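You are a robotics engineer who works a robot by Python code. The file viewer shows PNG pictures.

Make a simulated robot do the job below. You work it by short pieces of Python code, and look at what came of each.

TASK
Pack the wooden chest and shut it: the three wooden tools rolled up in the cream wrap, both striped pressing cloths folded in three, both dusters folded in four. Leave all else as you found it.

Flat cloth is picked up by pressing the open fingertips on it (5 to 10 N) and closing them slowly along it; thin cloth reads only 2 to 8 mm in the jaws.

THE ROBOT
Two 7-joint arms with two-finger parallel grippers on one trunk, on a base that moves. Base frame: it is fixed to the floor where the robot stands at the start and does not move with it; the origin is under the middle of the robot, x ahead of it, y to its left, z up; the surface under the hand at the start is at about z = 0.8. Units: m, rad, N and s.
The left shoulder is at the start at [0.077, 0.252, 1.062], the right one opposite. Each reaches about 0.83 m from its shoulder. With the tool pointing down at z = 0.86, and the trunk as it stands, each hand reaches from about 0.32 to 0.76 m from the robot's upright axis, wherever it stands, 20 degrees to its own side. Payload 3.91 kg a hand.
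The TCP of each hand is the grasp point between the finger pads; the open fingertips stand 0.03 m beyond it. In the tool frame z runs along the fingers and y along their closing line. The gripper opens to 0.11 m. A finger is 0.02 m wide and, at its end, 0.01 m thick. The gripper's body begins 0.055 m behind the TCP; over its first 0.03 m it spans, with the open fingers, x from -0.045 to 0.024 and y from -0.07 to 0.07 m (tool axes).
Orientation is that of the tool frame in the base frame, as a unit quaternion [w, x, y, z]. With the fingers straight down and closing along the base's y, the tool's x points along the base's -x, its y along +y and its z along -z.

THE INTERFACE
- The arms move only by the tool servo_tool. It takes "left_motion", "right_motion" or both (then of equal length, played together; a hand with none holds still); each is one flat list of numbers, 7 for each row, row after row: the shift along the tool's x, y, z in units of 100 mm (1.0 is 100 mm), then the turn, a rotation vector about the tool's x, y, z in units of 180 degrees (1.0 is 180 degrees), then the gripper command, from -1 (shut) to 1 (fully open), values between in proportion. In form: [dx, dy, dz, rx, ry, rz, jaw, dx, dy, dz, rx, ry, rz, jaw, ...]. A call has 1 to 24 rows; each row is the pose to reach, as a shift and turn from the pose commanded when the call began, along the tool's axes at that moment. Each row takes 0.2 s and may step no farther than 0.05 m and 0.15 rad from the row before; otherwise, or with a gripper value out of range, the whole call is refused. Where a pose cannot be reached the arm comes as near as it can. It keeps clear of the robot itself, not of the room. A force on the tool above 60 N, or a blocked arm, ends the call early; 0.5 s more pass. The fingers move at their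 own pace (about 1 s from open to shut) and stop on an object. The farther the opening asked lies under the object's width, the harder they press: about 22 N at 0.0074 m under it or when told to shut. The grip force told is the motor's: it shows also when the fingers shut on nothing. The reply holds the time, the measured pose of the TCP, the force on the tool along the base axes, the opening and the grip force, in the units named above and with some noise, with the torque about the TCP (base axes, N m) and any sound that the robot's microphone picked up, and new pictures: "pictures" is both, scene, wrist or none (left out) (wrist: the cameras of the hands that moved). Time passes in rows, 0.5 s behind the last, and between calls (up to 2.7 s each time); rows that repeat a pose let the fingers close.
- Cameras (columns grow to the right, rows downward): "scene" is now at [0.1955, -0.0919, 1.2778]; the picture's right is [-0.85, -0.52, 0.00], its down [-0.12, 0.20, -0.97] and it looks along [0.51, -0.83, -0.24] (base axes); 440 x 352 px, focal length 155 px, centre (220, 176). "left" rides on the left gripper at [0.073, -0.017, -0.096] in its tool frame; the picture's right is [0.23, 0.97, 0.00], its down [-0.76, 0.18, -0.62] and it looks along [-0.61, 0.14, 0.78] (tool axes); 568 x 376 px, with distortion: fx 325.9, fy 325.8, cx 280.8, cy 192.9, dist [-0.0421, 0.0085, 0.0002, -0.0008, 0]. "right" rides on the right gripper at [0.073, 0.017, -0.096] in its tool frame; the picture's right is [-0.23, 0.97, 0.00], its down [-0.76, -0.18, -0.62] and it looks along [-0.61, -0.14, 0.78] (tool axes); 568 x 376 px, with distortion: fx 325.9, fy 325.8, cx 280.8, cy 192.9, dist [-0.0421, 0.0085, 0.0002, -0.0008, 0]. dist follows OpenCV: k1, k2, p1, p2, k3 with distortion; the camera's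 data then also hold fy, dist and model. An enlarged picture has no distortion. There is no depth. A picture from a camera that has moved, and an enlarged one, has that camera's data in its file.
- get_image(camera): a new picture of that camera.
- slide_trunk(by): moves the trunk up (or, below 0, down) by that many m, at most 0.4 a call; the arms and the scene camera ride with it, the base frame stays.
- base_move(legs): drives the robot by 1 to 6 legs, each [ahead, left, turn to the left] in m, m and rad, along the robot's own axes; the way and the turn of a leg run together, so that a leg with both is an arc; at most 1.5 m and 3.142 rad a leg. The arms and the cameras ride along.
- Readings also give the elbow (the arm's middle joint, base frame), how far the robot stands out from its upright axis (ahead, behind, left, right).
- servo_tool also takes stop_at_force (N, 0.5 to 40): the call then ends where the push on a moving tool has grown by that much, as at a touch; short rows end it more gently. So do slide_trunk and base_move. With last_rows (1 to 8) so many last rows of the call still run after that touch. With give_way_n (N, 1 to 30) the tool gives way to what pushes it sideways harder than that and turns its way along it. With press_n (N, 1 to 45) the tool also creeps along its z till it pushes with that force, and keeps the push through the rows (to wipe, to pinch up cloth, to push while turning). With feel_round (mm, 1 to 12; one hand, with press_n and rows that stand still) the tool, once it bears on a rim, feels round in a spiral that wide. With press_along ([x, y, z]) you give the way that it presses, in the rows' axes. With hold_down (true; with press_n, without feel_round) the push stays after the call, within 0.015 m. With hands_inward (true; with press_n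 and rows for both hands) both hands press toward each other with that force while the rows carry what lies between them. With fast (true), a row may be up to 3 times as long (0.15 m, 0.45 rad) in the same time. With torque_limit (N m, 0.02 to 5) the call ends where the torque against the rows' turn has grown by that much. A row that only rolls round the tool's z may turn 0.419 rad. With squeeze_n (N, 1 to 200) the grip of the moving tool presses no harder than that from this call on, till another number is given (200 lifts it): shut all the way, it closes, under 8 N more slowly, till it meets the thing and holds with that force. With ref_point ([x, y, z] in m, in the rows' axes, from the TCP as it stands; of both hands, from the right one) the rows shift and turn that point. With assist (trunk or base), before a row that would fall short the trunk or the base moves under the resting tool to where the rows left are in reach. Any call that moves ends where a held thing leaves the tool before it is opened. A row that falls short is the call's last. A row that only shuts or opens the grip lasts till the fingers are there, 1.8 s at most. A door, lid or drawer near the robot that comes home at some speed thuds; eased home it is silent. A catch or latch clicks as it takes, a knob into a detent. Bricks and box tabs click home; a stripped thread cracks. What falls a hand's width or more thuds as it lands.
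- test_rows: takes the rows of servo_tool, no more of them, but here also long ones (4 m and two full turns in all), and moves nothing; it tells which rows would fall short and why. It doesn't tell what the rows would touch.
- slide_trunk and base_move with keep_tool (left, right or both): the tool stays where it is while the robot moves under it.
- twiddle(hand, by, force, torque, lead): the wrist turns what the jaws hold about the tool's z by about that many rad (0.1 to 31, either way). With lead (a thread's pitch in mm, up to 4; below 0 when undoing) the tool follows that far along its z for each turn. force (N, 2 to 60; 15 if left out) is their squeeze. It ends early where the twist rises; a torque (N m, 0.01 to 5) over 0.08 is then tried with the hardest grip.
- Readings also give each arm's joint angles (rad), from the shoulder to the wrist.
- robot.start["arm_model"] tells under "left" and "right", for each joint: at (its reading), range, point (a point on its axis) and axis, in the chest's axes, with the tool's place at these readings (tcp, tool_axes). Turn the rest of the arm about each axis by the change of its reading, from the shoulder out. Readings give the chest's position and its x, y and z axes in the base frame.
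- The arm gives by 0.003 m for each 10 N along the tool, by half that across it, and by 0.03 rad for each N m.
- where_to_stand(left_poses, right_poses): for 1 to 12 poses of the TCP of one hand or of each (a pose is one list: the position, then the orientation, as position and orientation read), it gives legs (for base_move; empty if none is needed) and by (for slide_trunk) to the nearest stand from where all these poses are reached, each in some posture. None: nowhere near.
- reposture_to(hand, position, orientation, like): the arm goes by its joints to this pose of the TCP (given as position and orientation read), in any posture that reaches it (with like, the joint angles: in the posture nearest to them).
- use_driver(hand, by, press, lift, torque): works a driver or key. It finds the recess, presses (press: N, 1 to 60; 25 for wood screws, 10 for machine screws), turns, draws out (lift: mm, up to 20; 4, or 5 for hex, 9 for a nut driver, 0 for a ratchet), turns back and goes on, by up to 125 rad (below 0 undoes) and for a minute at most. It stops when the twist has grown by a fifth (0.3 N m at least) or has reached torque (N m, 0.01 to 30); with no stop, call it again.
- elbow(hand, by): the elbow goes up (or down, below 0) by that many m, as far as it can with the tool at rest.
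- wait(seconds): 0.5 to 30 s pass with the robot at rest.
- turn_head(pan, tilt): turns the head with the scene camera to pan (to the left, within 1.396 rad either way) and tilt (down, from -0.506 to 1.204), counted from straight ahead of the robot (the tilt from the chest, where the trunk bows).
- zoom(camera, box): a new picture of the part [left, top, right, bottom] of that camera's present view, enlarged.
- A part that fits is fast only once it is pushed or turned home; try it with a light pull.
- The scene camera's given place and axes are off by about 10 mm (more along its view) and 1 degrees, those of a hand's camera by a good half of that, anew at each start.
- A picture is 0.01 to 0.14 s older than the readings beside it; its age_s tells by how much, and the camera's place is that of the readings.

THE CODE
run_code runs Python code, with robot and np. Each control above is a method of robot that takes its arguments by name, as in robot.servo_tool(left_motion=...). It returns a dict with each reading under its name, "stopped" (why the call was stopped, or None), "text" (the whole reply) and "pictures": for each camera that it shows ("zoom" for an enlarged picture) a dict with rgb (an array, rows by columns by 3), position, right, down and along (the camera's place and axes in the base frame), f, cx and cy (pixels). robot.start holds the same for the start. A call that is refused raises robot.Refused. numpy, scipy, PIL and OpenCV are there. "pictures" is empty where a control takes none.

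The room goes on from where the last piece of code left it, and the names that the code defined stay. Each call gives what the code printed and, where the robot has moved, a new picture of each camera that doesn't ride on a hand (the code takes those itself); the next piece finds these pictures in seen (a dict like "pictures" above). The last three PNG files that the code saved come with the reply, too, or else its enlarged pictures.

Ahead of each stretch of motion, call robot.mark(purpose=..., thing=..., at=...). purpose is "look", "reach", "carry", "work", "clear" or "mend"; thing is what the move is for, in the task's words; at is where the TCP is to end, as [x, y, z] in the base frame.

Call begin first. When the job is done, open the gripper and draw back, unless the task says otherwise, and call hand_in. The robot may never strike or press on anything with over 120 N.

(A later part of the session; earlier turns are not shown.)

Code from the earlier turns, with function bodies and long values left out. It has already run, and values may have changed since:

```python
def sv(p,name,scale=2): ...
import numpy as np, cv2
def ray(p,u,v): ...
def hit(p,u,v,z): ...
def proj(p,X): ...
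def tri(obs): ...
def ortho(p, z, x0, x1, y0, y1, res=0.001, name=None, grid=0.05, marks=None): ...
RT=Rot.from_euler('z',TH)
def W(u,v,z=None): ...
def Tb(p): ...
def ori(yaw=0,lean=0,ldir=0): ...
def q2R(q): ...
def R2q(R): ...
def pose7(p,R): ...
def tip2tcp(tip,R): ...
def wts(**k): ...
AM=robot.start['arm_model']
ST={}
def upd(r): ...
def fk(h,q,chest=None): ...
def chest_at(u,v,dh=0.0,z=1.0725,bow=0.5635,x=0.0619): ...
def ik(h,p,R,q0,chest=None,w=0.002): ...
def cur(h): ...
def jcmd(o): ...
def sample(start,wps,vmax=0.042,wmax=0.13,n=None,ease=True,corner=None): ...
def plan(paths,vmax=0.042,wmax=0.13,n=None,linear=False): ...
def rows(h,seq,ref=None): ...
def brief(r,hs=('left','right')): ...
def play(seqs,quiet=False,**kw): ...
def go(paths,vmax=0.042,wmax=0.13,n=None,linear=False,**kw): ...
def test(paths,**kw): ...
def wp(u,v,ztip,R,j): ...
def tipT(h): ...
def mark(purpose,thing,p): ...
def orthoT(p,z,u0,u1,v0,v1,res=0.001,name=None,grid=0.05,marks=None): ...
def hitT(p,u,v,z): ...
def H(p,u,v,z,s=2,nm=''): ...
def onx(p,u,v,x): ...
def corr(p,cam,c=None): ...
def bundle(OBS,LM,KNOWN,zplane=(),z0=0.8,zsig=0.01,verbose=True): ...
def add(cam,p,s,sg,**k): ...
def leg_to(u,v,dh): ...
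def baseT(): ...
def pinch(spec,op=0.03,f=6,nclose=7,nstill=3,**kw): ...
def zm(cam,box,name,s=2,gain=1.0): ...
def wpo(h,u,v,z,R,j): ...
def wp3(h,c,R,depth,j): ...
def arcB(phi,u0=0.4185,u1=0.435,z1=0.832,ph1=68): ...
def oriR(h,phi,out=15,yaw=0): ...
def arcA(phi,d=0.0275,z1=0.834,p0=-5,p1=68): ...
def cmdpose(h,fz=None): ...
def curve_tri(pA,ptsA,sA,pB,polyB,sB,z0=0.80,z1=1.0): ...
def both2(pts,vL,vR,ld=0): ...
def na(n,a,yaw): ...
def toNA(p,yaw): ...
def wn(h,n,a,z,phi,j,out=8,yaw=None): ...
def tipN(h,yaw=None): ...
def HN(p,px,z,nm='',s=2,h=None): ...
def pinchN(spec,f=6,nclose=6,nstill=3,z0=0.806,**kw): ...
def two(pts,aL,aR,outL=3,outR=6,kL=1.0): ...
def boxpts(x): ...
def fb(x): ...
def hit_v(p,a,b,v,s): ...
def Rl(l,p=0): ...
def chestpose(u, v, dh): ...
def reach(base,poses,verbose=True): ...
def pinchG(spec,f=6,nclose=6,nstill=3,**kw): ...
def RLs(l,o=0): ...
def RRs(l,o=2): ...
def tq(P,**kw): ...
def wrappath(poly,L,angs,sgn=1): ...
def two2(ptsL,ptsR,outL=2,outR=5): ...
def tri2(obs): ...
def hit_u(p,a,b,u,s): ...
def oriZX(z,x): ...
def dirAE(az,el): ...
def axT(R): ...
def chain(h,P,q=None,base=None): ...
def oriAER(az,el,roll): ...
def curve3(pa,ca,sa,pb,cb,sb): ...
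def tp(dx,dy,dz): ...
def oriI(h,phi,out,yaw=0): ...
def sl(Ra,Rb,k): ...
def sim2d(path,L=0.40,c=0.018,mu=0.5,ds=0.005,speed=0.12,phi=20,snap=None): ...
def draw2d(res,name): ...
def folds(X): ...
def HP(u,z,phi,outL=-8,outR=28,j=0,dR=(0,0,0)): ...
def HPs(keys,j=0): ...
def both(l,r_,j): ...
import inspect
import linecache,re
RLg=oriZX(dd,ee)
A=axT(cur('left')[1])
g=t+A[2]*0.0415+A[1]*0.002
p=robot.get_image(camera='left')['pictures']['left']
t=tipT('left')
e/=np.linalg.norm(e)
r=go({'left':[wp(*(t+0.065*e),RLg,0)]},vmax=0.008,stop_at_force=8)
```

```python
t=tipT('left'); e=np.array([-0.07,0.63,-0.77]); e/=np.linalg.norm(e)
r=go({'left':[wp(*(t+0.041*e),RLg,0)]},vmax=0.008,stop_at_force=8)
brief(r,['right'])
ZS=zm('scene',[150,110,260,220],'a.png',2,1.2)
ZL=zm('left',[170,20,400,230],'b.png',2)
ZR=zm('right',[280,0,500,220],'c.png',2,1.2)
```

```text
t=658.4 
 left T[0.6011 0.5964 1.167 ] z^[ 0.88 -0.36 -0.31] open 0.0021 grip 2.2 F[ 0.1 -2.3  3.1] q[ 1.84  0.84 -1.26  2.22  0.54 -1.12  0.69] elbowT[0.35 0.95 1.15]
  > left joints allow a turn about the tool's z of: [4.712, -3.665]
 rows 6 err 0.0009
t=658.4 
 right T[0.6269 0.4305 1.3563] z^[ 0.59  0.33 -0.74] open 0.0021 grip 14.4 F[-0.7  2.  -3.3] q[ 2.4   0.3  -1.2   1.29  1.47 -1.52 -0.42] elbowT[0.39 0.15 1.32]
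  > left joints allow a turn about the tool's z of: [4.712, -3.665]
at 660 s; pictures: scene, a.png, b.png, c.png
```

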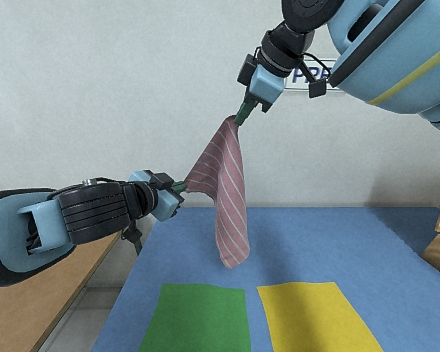

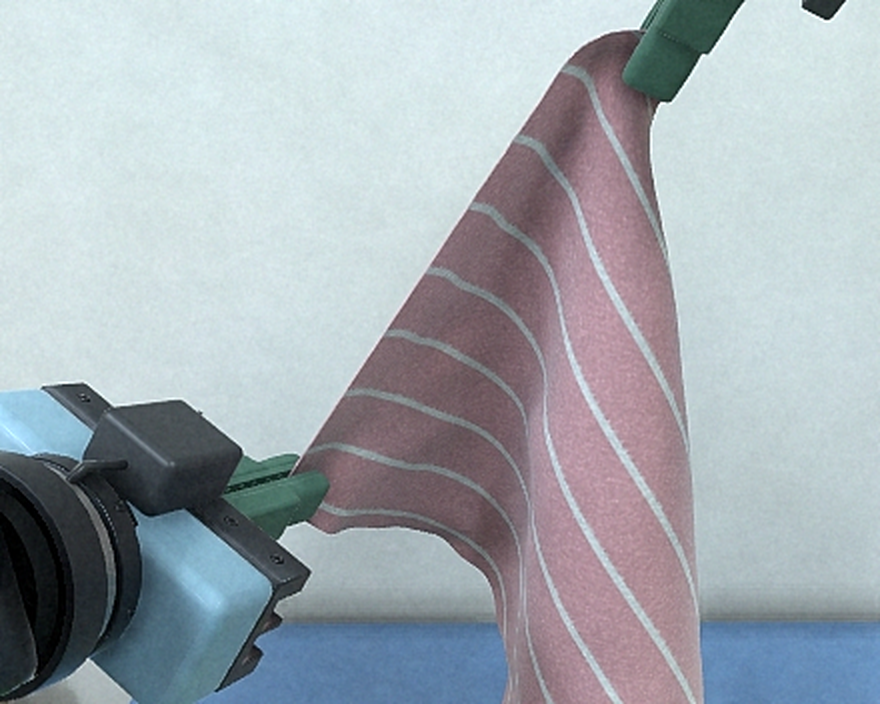

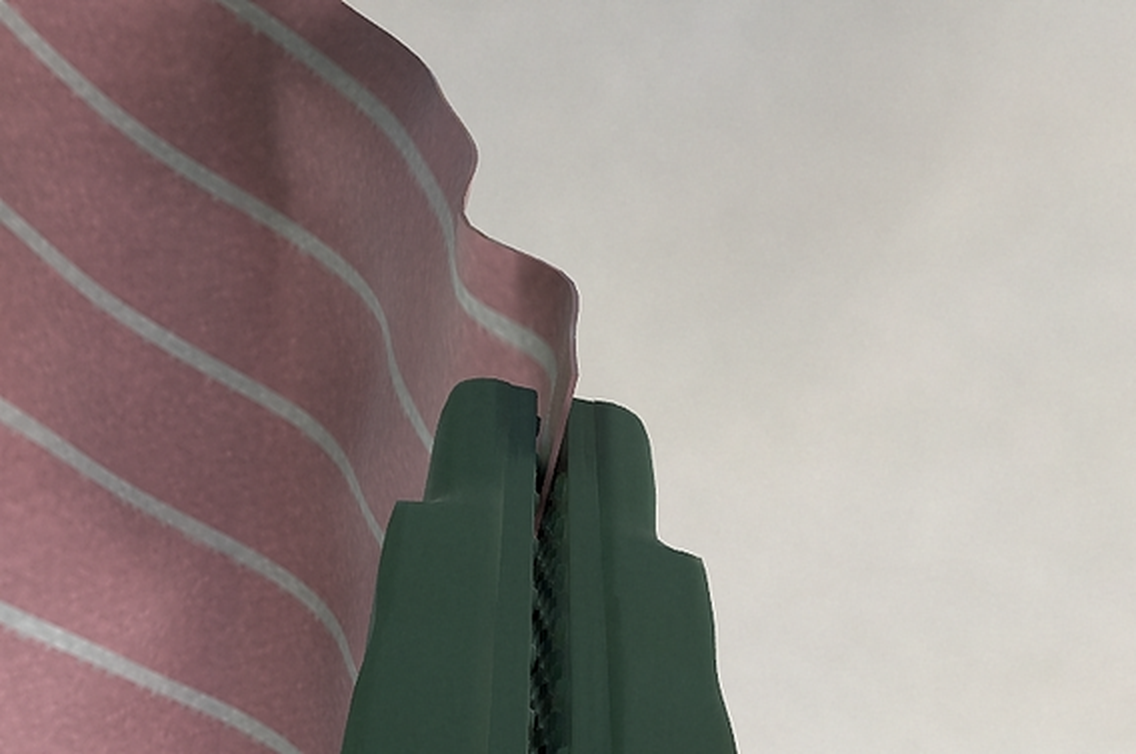

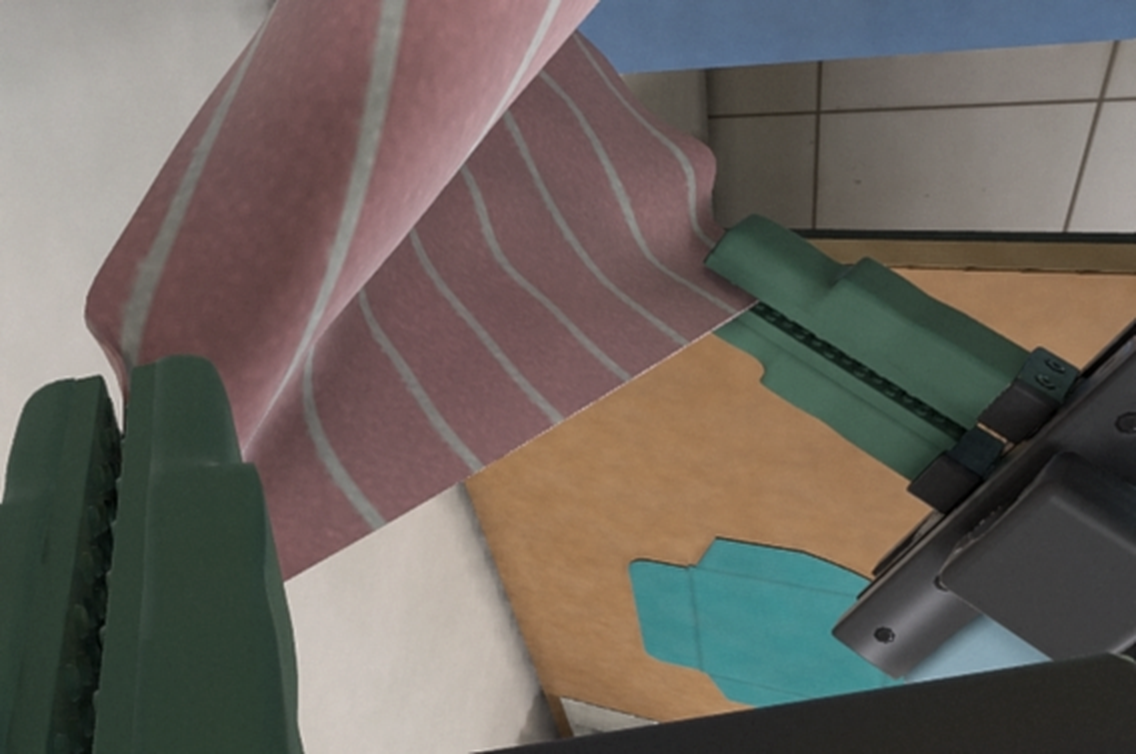

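```python
ks=sorted([k for k in linecache.cache if k.startswith('code')],key=lambda k:int(k[4:]))
tl,tr=tipT('left'),tipT('right'); RR0=cur('right')[1]
RLe=oriR('left',42,8); RRe=oriR('right',42,22)
L=[];Rr=[]
d0=tl-tr; d1=np.array([0,0.221,-0.003]); m0=(tl+tr)/2; m1=np.array([0.64,0.54,1.37])
for k in (0.25,0.5,0.75,1):
    d=d0/np.linalg.norm(d0)*(1-k)+d1/np.linalg.norm(d1)*k; d=d/np.linalg.norm(d)*0.221; m=m0*(1-k)+m1*k
    L.append(wp(*(m+d/2),sl(RLg,RLe,k),0)); Rr.append(wp(*(m-d/2),sl(RR0,RRe,k),0))
P={'left':L,'right':Rr}
t=test(P,vmax=0.025)
vL,vR=-0.460,-0.681
def HP(u,z,phi,outL=-8,outR=12,j=0,dR=(0,0,0)):
    return wpo('left',u,vL,z,oriR('left',phi,outL),j), wpo('right',u+dR[0],vR+dR[1],z+dR[2],oriR('right',phi,outR),j)
q={h:chain(h,P[h]) for h in P}
keys=[(0.648,1.36,42,8,22),(0.652,1.22,35,8,20),(0.53,1.10,23,4,16),(0.668,0.965,22,-1,12),(0.54,0.845,28,-8,8)]
base=(0.04,-0.33,-7)
chain('left',[HP(*k)[0] for k in keys],q['left'],base=base); chain('right',[HP(*k)[1] for k in keys],q['right'],base=base)
print(np.round(AM['right']['range'],2))
```

```text
N 10 every row is in reach
left [ 2.03  0.85 -1.23  2.1   0.93 -1.17  0.3 ] 0.0 elb [0.35 0.96 1.2 ] wr [0.45 0.68 1.3 ]
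left [ 2.18  0.8  -1.19  1.92  1.21 -1.32 -0.09] 0.0 elb [0.35 0.94 1.24] wr [0.46 0.69 1.38]
left [ 2.33  0.7  -1.18  1.68  1.37 -1.5  -0.43] 0.0 elb [0.36 0.92 1.29] wr [0.48 0.69 1.46]
left [ 2.48  0.56 -1.21  1.39  1.43 -1.68 -0.76] 0.0 elb [0.36 0.88 1.33] wr [0.49 0.68 1.53]
right [ 2.41  0.31 -1.19  1.29  1.48 -1.51 -0.5 ] 0.0 elb [0.38 0.14 1.33] wr [0.51 0.36 1.51]
right [ 2.42  0.33 -1.17  1.29  1.48 -1.51 -0.57] 0.0 elb [0.38 0.14 1.33] wr [0.51 0.35 1.51]
right [ 2.42  0.34 -1.17  1.29  1.49 -1.5  -0.64] 0.0 elb [0.38 0.14 1.33] wr [0.51 0.35 1.52]
right [ 2.43  0.33 -1.16  1.28  1.49 -1.5  -0.7 ] 0.0 elb [0.38 0.14 1.33] wr [0.5  0.35 1.52]
left [ 2.56 -0.15 -1.33  0.75  1.31 -1.6  -0.61] 0.0 elb [ 0.38 -0.2   1.36] wr [ 0.5  -0.43  1.52]
left [ 2.33 -0.01 -1.4   1.11  1.29 -1.55 -0.38] 0.0 elb [ 0.43 -0.16  1.3 ] wr [ 0.53 -0.43  1.4 ]
left [ 2.19  0.04 -1.45  1.56  1.39 -1.66  0.03] 0.0 elb [ 0.44 -0.14  1.26] wr [ 0.44 -0.44  1.3 ]
left [ 1.98 -0.12 -1.63  0.94  1.25 -1.4  -0.36] 0.0 elb [ 0.44 -0.19  1.18] wr [ 0.59 -0.46  1.17]
left [ 1.81 -0.12 -1.83  1.38  1.   -1.52  0.2 ] 0.0 elb [ 0.43 -0.19  1.12] wr [ 0.44 -0.49  1.04]
right [ 2.36  0.62 -1.05  0.97  1.62 -1.57 -1.38] 0.0 elb [ 0.3  -0.79  1.3 ] wr [ 0.52 -0.76  1.51]
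right [ 2.11  0.77 -1.11  1.27  1.62 -1.46 -1.27] 0.0 elb [ 0.29 -0.83  1.23] wr [ 0.54 -0.76  1.39]
right [ 1.95  1.09 -1.18  1.83  1.66 -1.45 -0.99] 0.0 elb [ 0.2  -0.89  1.19] wr [ 0.45 -0.74  1.3 ]
right [ 1.8   0.74 -1.32  1.28  1.47 -1.24 -1.22] 0.0 elb [ 0.3  -0.82  1.14] wr [ 0.59 -0.73  1.17]
right [ 1.49  1.08 -1.4   1.89  1.05 -0.95 -0.82] 0.0 elb [ 0.19 -0.88  1.1 ] wr [ 0.44 -0.71  1.04]
[[-1.15  2.97]
 [-0.4   2.57]
 [-2.57  2.57]
 [ 0.03  2.51]
 [-2.86  2.86]
 [-2.01  2.01]
 [-3.    3.  ]]
at 660 s; pictures: scene
```

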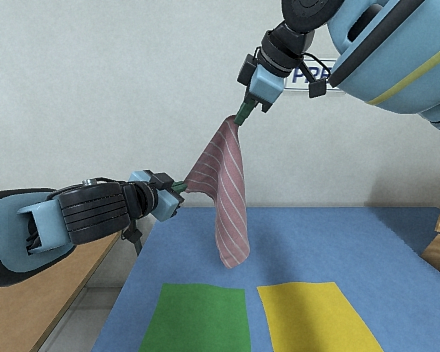

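```python
m1=np.array([0.64,0.33,1.372]); L=[];Rr=[]
for k in (0.25,0.5,0.75,1):
    d=d0/np.linalg.norm(d0)*(1-k)+d1/np.linalg.norm(d1)*k; d=d/np.linalg.norm(d)*0.221; m=m0*(1-k)+m1*k
    m[2]=m0[2]+(m1[2]-m0[2])*min(1,k*1.3)
    L.append(wp(*(m+d/2),sl(RLg,RLe,k),0)); Rr.append(wp(*(m-d/2),sl(RR0,RRe,k),0))
P={'left':L,'right':Rr}
t=test(P,vmax=0.025)
if 'every row' in t['text']:
    mark('carry','pink striped pressing cloth',L[-1][0])
    r=go(P,vmax=0.025,squeeze_n=200)
```

```text
N 12 every row is in reach
t=663.3 
 left T[0.6207 0.4429 1.3911] z^[ 0.66 -0.13 -0.74] open 0.0017 grip 22.1 F[-0.9  2.   2.6] q[ 2.56  0.02 -1.31  1.01  1.38 -1.62 -0.59] elbowT[0.37 0.7  1.37]
 right T[0.6214 0.2065 1.3949] z^[ 0.62  0.37 -0.69] open 0.0017 grip 13.6 F[-0.4  0.3 -0.3] q[ 2.38  0.72 -1.07  1.31  1.61 -1.58 -1.04] elbowT[0.33 0.02 1.3 ]
  > left joints allow a turn about the tool's z of: [2.269, -3.665]
  > right joints allow a turn about the tool's z of: [4.014, -1.92]
 rows 12 err 0.0024
at 664 s; pictures: scene
```

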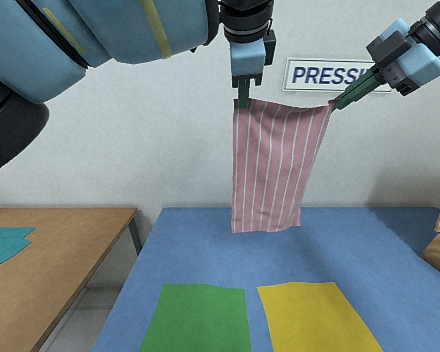

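```python
PS=zm('scene',[130,60,400,330],'a.png',3)
print(tipT('left'),tipT('right'))
```

```text
[0.64052743 0.4389814  1.36892706] [0.64004527 0.21762969 1.3741958 ]
at 665 s; pictures: a.png
```

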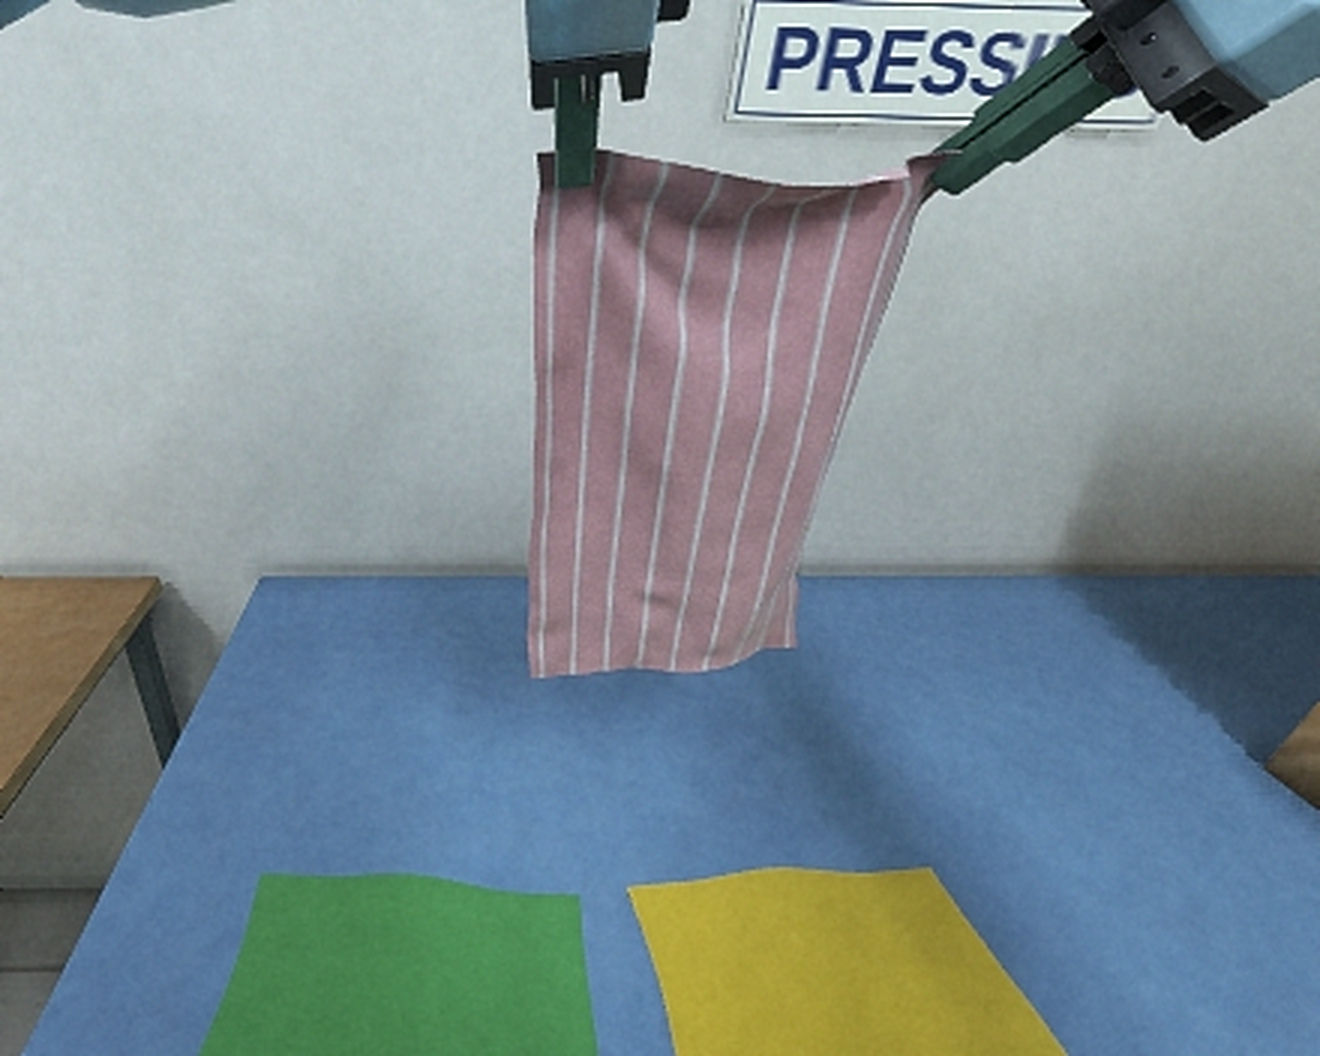

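```python
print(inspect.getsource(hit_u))
for nm,px in [('BL',(530,678)),('Bm',(670,670)),('BR',(795,647)),('TL',(538,153)),('TR',(958,153)),('tipL',(575,188)),('tipR',(945,194))]:
    for u in (0.64,0.66): 
        o,d=ray(PS,px[0]/3,px[1]/3); o=Tb(o); d=RT.inv().apply(d); print(nm,(o+d*(u-o[0])/d[0]).round(3),end=' ')
    print()
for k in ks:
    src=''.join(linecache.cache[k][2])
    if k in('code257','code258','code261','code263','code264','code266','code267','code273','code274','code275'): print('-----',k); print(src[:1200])
lg=leg_to(0.04,-0.33,-7); print(lg, ST['stands out'])
```

```text
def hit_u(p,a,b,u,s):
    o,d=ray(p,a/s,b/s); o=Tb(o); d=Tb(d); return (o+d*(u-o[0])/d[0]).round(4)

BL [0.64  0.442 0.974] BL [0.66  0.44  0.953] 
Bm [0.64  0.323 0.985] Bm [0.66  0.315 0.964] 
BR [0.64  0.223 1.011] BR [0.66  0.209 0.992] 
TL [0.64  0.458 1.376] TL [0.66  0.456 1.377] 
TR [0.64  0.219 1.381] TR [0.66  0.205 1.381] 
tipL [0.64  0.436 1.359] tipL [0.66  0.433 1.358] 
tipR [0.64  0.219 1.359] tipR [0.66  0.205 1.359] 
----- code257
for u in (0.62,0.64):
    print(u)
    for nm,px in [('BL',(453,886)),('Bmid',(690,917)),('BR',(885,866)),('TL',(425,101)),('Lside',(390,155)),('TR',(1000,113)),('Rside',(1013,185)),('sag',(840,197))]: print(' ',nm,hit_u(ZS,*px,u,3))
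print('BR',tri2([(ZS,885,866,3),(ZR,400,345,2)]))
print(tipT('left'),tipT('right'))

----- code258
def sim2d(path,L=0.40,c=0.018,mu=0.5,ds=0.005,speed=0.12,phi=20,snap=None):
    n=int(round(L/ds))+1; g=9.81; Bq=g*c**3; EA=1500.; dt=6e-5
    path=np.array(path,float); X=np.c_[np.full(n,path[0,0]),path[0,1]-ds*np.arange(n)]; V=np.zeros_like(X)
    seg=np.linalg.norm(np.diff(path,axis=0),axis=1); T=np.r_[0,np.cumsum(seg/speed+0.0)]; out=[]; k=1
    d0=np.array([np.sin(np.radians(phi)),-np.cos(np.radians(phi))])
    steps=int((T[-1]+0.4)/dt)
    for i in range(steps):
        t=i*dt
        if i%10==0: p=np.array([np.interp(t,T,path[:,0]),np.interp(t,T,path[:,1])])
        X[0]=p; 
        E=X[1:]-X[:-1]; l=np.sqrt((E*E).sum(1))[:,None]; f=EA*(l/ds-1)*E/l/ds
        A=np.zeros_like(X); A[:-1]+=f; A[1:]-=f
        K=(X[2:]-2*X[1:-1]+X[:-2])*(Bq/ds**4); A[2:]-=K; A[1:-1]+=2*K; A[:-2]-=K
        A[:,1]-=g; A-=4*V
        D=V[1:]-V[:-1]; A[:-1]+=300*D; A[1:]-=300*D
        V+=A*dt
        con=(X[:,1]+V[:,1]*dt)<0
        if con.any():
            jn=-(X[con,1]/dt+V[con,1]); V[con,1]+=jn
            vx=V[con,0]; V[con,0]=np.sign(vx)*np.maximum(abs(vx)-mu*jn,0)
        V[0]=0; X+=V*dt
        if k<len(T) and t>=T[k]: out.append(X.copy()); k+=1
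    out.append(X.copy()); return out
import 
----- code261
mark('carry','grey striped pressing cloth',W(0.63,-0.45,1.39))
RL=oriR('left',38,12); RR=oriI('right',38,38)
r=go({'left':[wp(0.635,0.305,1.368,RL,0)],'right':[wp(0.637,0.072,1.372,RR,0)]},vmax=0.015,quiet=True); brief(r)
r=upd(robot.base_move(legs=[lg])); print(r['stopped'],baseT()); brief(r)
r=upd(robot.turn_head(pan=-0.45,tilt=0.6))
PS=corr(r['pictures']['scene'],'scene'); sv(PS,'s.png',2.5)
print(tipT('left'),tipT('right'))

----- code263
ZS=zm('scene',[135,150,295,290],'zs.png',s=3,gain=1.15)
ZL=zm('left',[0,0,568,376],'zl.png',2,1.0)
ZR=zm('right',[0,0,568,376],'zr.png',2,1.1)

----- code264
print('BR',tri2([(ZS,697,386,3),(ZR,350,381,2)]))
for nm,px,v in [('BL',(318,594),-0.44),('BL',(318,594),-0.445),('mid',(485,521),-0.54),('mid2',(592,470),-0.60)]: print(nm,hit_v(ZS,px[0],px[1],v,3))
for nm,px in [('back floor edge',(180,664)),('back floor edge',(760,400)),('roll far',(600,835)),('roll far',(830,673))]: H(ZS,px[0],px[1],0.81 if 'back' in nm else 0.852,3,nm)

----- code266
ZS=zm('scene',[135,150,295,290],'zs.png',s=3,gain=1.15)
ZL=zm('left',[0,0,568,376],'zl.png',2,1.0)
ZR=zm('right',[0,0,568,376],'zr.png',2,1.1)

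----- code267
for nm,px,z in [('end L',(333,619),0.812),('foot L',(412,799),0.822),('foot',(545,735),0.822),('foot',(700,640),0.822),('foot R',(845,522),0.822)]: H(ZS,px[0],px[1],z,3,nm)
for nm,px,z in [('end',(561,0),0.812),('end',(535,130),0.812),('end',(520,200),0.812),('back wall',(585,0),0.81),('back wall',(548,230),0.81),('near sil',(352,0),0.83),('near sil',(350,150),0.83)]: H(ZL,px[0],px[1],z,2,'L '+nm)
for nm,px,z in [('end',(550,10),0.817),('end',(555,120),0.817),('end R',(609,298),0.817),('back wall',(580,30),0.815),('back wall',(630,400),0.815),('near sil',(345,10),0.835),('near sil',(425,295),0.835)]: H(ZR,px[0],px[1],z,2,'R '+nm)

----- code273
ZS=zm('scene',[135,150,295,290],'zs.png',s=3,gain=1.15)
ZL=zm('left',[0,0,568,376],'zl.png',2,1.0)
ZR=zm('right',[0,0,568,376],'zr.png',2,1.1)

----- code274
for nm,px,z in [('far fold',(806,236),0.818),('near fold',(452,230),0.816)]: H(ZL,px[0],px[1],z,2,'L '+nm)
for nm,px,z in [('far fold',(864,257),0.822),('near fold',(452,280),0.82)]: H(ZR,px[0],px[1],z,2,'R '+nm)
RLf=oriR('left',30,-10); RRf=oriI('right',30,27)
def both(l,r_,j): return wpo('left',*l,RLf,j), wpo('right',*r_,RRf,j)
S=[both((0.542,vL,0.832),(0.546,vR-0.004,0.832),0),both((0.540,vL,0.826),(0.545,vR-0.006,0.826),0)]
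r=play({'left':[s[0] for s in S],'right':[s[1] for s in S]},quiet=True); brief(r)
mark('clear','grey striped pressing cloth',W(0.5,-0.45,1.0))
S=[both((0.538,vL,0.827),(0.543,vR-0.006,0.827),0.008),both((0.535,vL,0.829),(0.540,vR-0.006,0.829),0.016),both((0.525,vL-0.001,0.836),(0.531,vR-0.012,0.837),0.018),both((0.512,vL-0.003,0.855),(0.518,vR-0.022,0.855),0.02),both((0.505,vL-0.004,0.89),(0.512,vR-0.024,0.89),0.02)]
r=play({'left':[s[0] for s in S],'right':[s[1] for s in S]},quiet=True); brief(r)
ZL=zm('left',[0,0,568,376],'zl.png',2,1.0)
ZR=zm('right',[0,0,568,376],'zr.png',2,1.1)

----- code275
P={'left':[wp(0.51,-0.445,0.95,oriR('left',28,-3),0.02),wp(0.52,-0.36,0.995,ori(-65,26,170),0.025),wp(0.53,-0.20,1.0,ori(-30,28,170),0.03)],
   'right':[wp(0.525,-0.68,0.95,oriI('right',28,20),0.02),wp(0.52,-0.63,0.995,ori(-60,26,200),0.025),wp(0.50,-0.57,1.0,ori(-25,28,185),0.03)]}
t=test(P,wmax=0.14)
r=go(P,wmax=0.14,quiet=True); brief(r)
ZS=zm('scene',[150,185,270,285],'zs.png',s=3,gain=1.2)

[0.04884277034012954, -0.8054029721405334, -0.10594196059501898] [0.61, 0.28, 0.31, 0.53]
at 665 s; pictures: none, as the robot has not moved
```

```python
mark('carry','pink striped pressing cloth',W(0.62,-0.43,1.39))
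r=upd(robot.base_move(legs=[lg])); print(r['stopped'],baseT()); brief(r)
r=upd(robot.turn_head(pan=-0.45,tilt=0.6))
PS=corr(r['pictures']['scene'],'scene'); sv(PS,'s.png',2.5)
print(tipT('left'),tipT('right'))
ZS=zm('scene',[135,150,295,290],'zs.png',s=3,gain=1.15)
```

```text
None (array([ 0.031, -0.315]), -8.3)
t=672.0 
 left T[ 0.5963 -0.4254  1.3911] z^[ 0.64 -0.21 -0.74] open 0.0017 grip 21.6 F[-0.6  2.   2.6] q[ 2.56  0.02 -1.31  1.01  1.38 -1.62 -0.59] elbowT[ 0.38 -0.14  1.37]
 right T[ 0.5661 -0.6604  1.395 ] z^[ 0.66  0.29 -0.69] open 0.0017 grip 13.3 F[-0.2  0.2  0.1] q[ 2.38  0.73 -1.07  1.31  1.61 -1.59 -1.04] elbowT[ 0.25 -0.81  1.3 ]
[ 0.61543612 -0.43238236  1.36883542] [ 0.58601788 -0.65230803  1.37419097]
at 674 s; pictures: scene, s.png, zs.png
```

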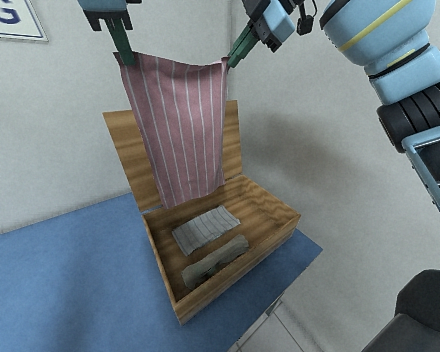

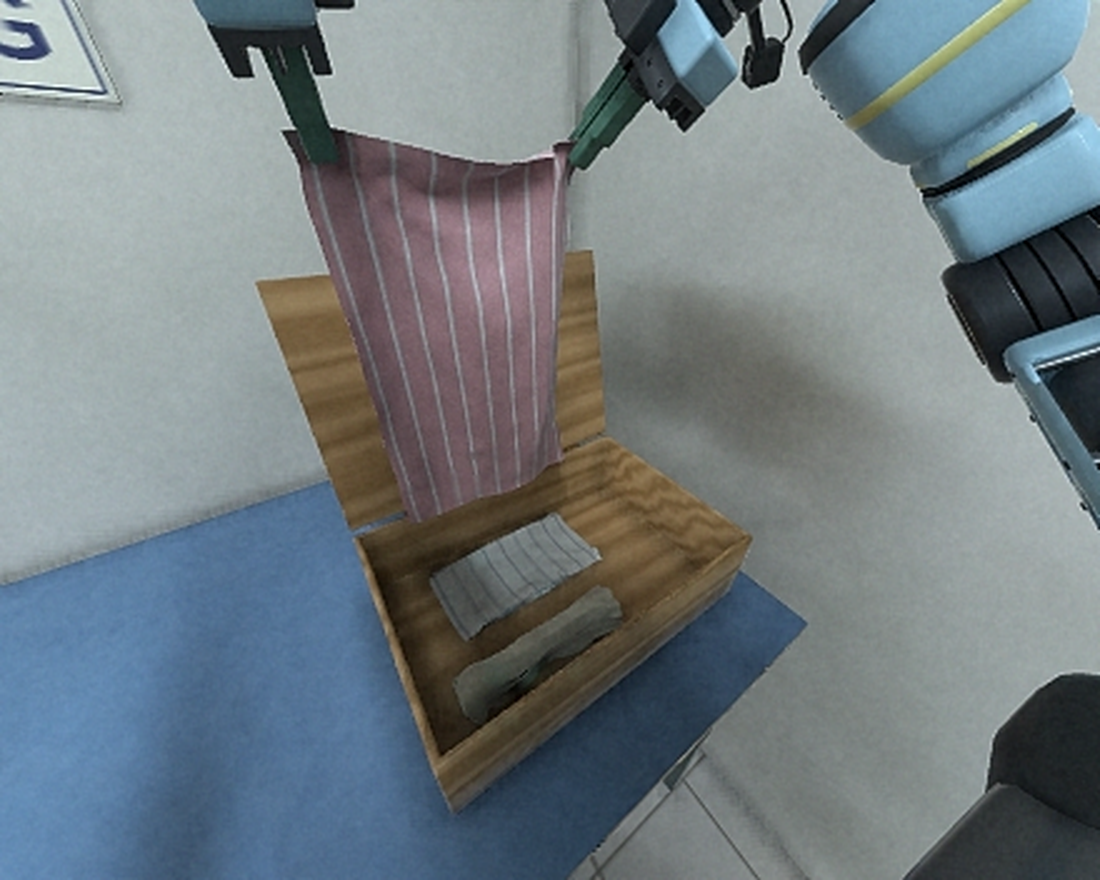

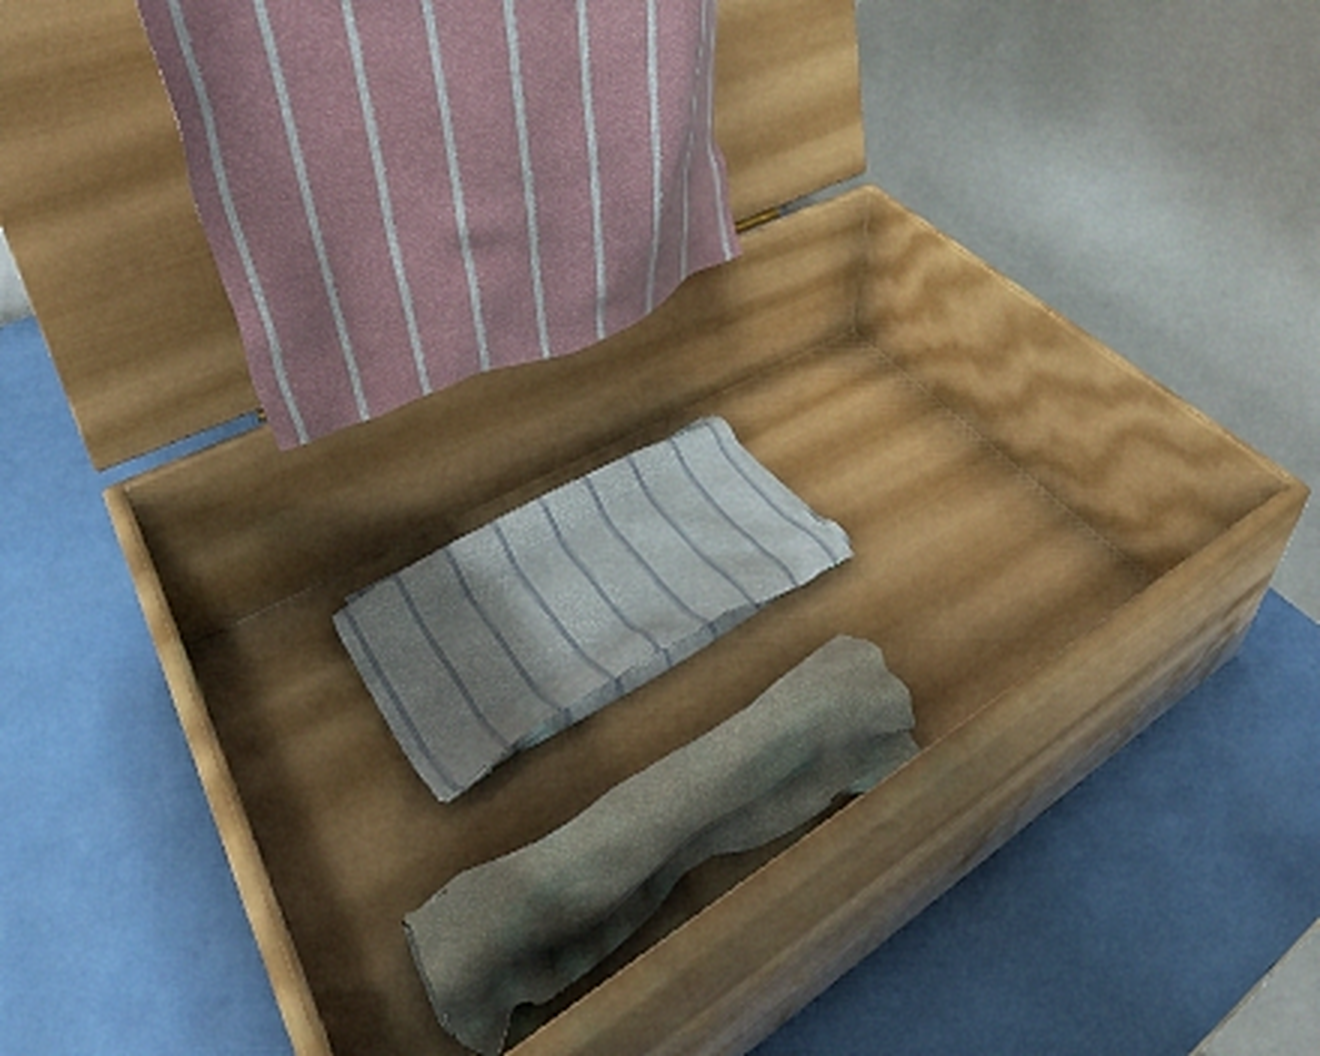

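```python
for nm,px,z in [('BLo',(105,490),0.93),('FRo',(1308,487),0.93),('BRo',(872,184),0.93),('grey FL',(333,615),0.82),('grey FR',(718,416),0.82),('grey NR',(853,553),0.82),('grey NL',(446,801),0.82)]: H(ZS,px[0],px[1],z,3,nm)
for nm,px,z in [('FLo',(441,778),0.93)]: H(PS,px[0],px[1],z,2.5,nm)
vL,vR=-0.460,-0.682
P=HPs([(0.645,1.36,42,8,22),(0.650,1.30,39,8,22),(0.652,1.25,36,8,21)])
t=test(P,vmax=0.025)
q={h:chain(h,P[h]) for h in P}
keys=[(0.53,1.10,23,4,18),(0.668,0.965,22,-1,12),(0.54,0.845,28,-8,8)]
chain('left',[HP(*k)[0] for k in keys],q['left']); chain('right',[HP(*k)[1] for k in keys],q['right'])
```

```text
BLo [ 0.6831 -0.3589  0.93  ]
FRo [ 0.379  -0.8376  0.93  ]
BRo [ 0.6893 -0.8305  0.93  ]
grey FL [ 0.647  -0.4368  0.82  ]
grey FR [ 0.6581 -0.6906  0.82  ]
grey NR [ 0.5292 -0.6946  0.82  ]
grey NL [ 0.5225 -0.447   0.82  ]
FLo [ 0.3635 -0.3676  0.93  ]
N 8 every row is in reach
left [ 2.56 -0.17 -1.36  0.69  1.33 -1.58 -0.62] 0.0 elb [ 0.37 -0.2   1.37] wr [ 0.5  -0.43  1.52]
left [ 2.46 -0.09 -1.39  0.89  1.32 -1.56 -0.5 ] 0.0 elb [ 0.39 -0.18  1.34] wr [ 0.51 -0.43  1.47]
left [ 2.38 -0.05 -1.41  0.99  1.32 -1.55 -0.44] 0.0 elb [ 0.41 -0.16  1.32] wr [ 0.52 -0.43  1.43]
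right [ 2.36  0.57 -1.07  0.87  1.63 -1.57 -1.45] 0.0 elb [ 0.29 -0.77  1.31] wr [ 0.51 -0.76  1.51]
right [ 2.25  0.64 -1.08  1.02  1.64 -1.52 -1.4 ] 0.0 elb [ 0.29 -0.79  1.27] wr [ 0.53 -0.76  1.46]
right [ 2.17  0.69 -1.1   1.11  1.63 -1.49 -1.36] 0.0 elb [ 0.28 -0.8   1.25] wr [ 0.54 -0.76  1.42]
left [ 2.21  0.04 -1.48  1.51  1.4  -1.63  0.02] 0.0 elb [ 0.44 -0.14  1.26] wr [ 0.44 -0.44  1.3 ]
left [ 1.98 -0.14 -1.65  0.86  1.28 -1.38 -0.38] 0.0 elb [ 0.43 -0.2   1.18] wr [ 0.59 -0.46  1.17]
left [ 1.83 -0.14 -1.85  1.33  1.02 -1.49  0.19] 0.0 elb [ 0.43 -0.19  1.13] wr [ 0.44 -0.49  1.04]
right [ 1.94  1.06 -1.18  1.75  1.69 -1.43 -1.07] 0.0 elb [ 0.19 -0.88  1.18] wr [ 0.45 -0.75  1.3 ]
right [ 1.82  0.68 -1.33  1.17  1.49 -1.23 -1.29] 0.0 elb [ 0.29 -0.8   1.14] wr [ 0.59 -0.73  1.17]
right [ 1.51  1.04 -1.4   1.82  1.09 -0.94 -0.89] 0.0 elb [ 0.18 -0.87  1.1 ] wr [ 0.44 -0.71  1.04]
at 674 s; pictures: scene
```

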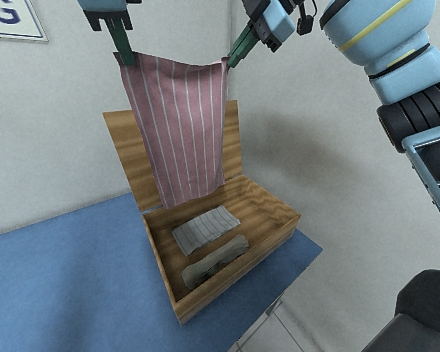

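```python
P=HPs([(0.640,1.36,42,8,22),(0.645,1.30,39,8,22),(0.646,1.245,36,8,21)])
mark('carry','pink striped pressing cloth',P['left'][-1][0])
r=go(P,vmax=0.025,quiet=True); brief(r)
```

```text
t=676.8 
 left T[ 0.6296 -0.4541  1.2698] z^[ 0.58 -0.14 -0.8 ] open 0.0017 grip 22.1 F[-0.6  2.3  2.3] q[ 2.38 -0.03 -1.42  1.04  1.33 -1.54 -0.41] elbowT[ 0.41 -0.16  1.32]
 right T[ 0.6353 -0.6907  1.2713] z^[ 0.55  0.36 -0.76] open 0.0017 grip 13.9 F[-0.4  0.  -0.1] q[ 2.15  0.7  -1.1   1.14  1.64 -1.48 -1.35] elbowT[ 0.28 -0.81  1.24]
  > left joints allow a turn about the tool's z of: [2.618, -3.491]
  > right joints allow a turn about the tool's z of: [4.363, -1.571]
at 677 s; pictures: scene
```

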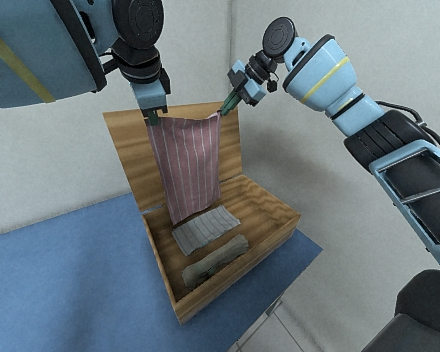

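```python
def look3():
    global ZS,ZL,ZR
    ZS=zm('scene',[135,150,295,290],'zs.png',s=3,gain=1.15)
    ZL=zm('left',[0,0,568,376],'zl.png',2,1.0)
    ZR=zm('right',[0,0,568,376],'zr.png',2,1.1)
look3()
```

```text
at 678 s; pictures: zs.png, zl.png, zr.png
```

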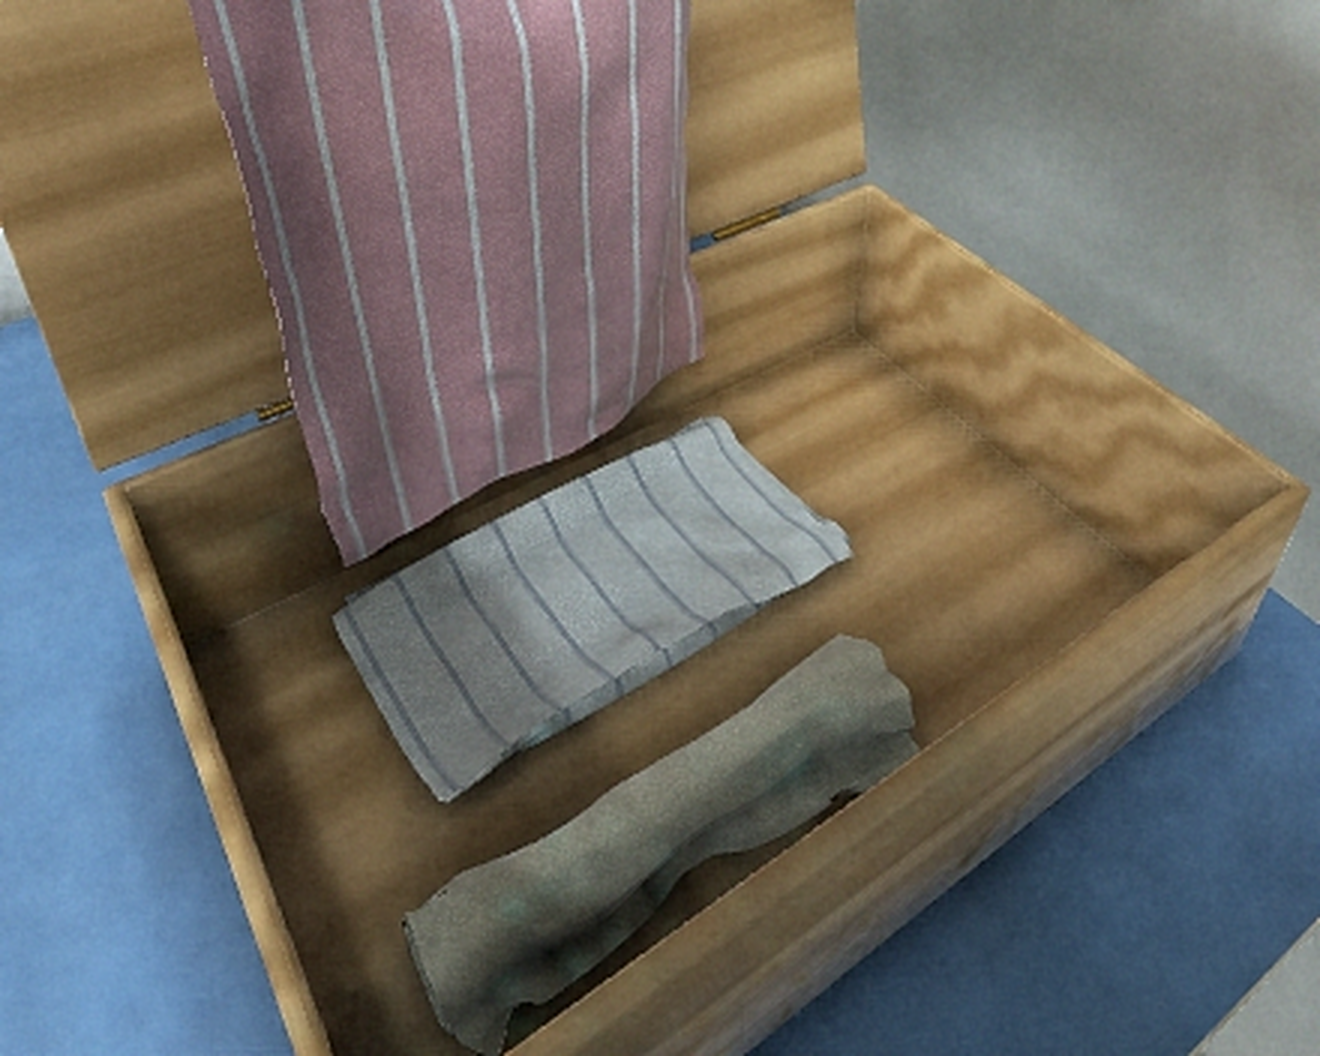

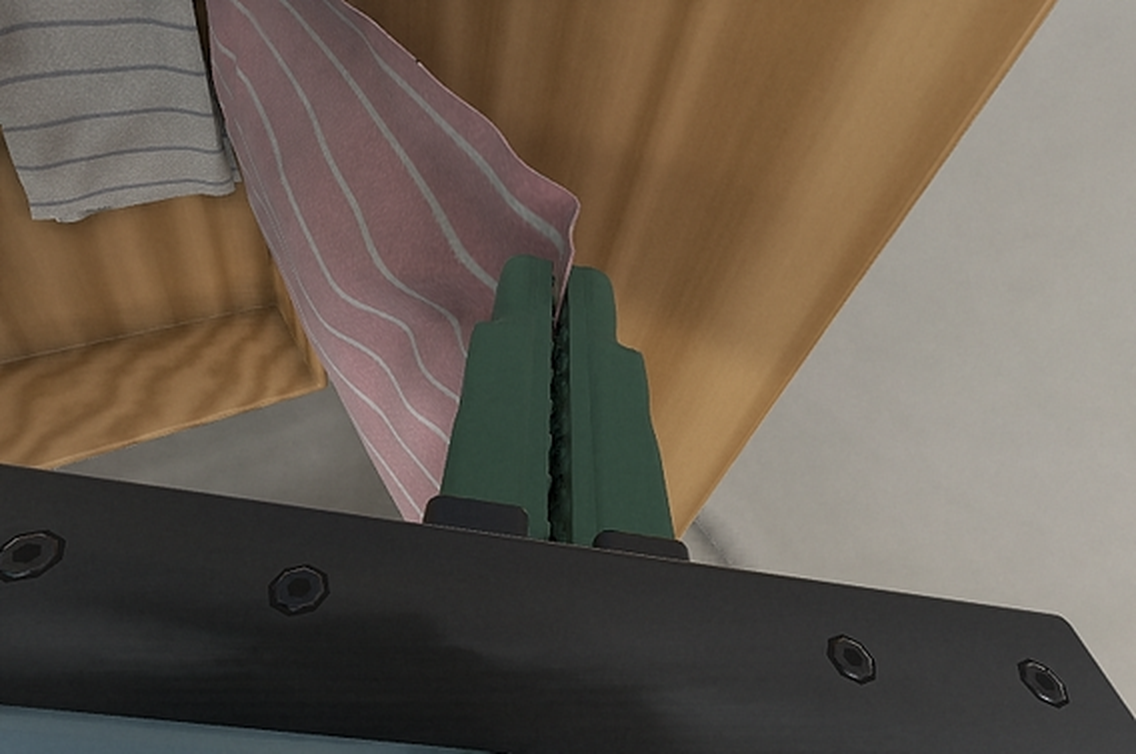

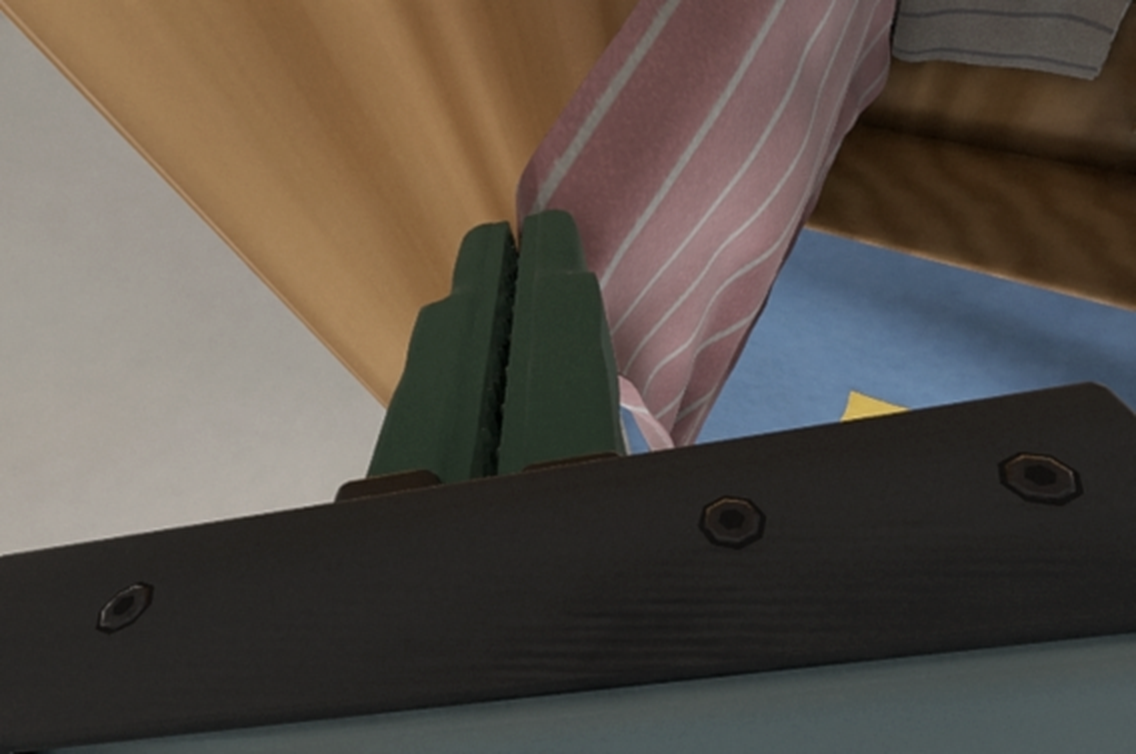

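```python
for nm,px,v in [('BL',(346,567),-0.437),('BL',(346,567),-0.445),('s3',(455,500),-0.515),('s5',(548,460),-0.575),('s6',(592,437),-0.605),('BR',(703,356),-0.69)]: print(nm,hit_v(ZS,px[0],px[1],v,3))
for nm,px in [('back floor edge',(190,640)),('back floor edge',(857,332))]: H(ZS,px[0],px[1],0.81,3,nm)
for nm,px in [('grey far',(232,190)),('grey far',(196,0)),('grey near',(32,218))]: H(ZL,px[0],px[1],0.82,2,'L '+nm)
for nm,px in [('grey far',(897,58)),('grey near',(1097,78))]: H(ZR,px[0],px[1],0.825,2,'R '+nm)
```

```text
BL [ 0.5748 -0.437   0.9371]
BL [ 0.6235 -0.445   0.879 ]
s3 [ 0.6599 -0.515   0.8485]
s5 [ 0.6657 -0.575   0.8402]
s6 [ 0.6667 -0.605   0.8414]
BR [ 0.6756 -0.69    0.8579]
back floor edge [ 0.6804 -0.3699  0.81  ]
back floor edge [ 0.6814 -0.8258  0.81  ]
L grey far [ 0.6626 -0.6886  0.82  ]
L grey far [ 0.6605 -0.5467  0.82  ]
L grey near [ 0.528  -0.6931  0.82  ]
R grey far [ 0.6529 -0.444   0.825 ]
R grey near [ 0.5275 -0.4498  0.825 ]
at 678 s; pictures: none, as the robot has not moved
```

```python
P=HPs([(0.642,1.226,35,8,21),(0.622,1.206,33,8,20),(0.583,1.163,29,6,19),(0.533,1.106,24,4,18)])
mark('work','pink striped pressing cloth',P['left'][-1][0])
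r=go(P,vmax=0.014,quiet=True); brief(r)
look3()
```

```text
t=680.9 
 left T[ 0.5199 -0.4578  1.1327] z^[ 0.41 -0.07 -0.91] open 0.0017 grip 21.5 F[-0.4  3.1  2.7] q[ 2.22  0.04 -1.49  1.52  1.4  -1.62  0.02] elbowT[ 0.43 -0.14  1.27]
 right T[ 0.526  -0.6909  1.1349] z^[ 0.39  0.31 -0.87] open 0.0017 grip 14.1 F[-0.2 -0.1 -0.1] q[ 1.92  1.04 -1.14  1.74  1.68 -1.44 -1.08] elbowT[ 0.2  -0.87  1.18]
  > left joints allow a turn about the tool's z of: [2.967, -3.142]
  > right joints allow a turn about the tool's z of: [4.014, -1.92]
at 682 s; pictures: scene, zs.png, zl.png, zr.png
```

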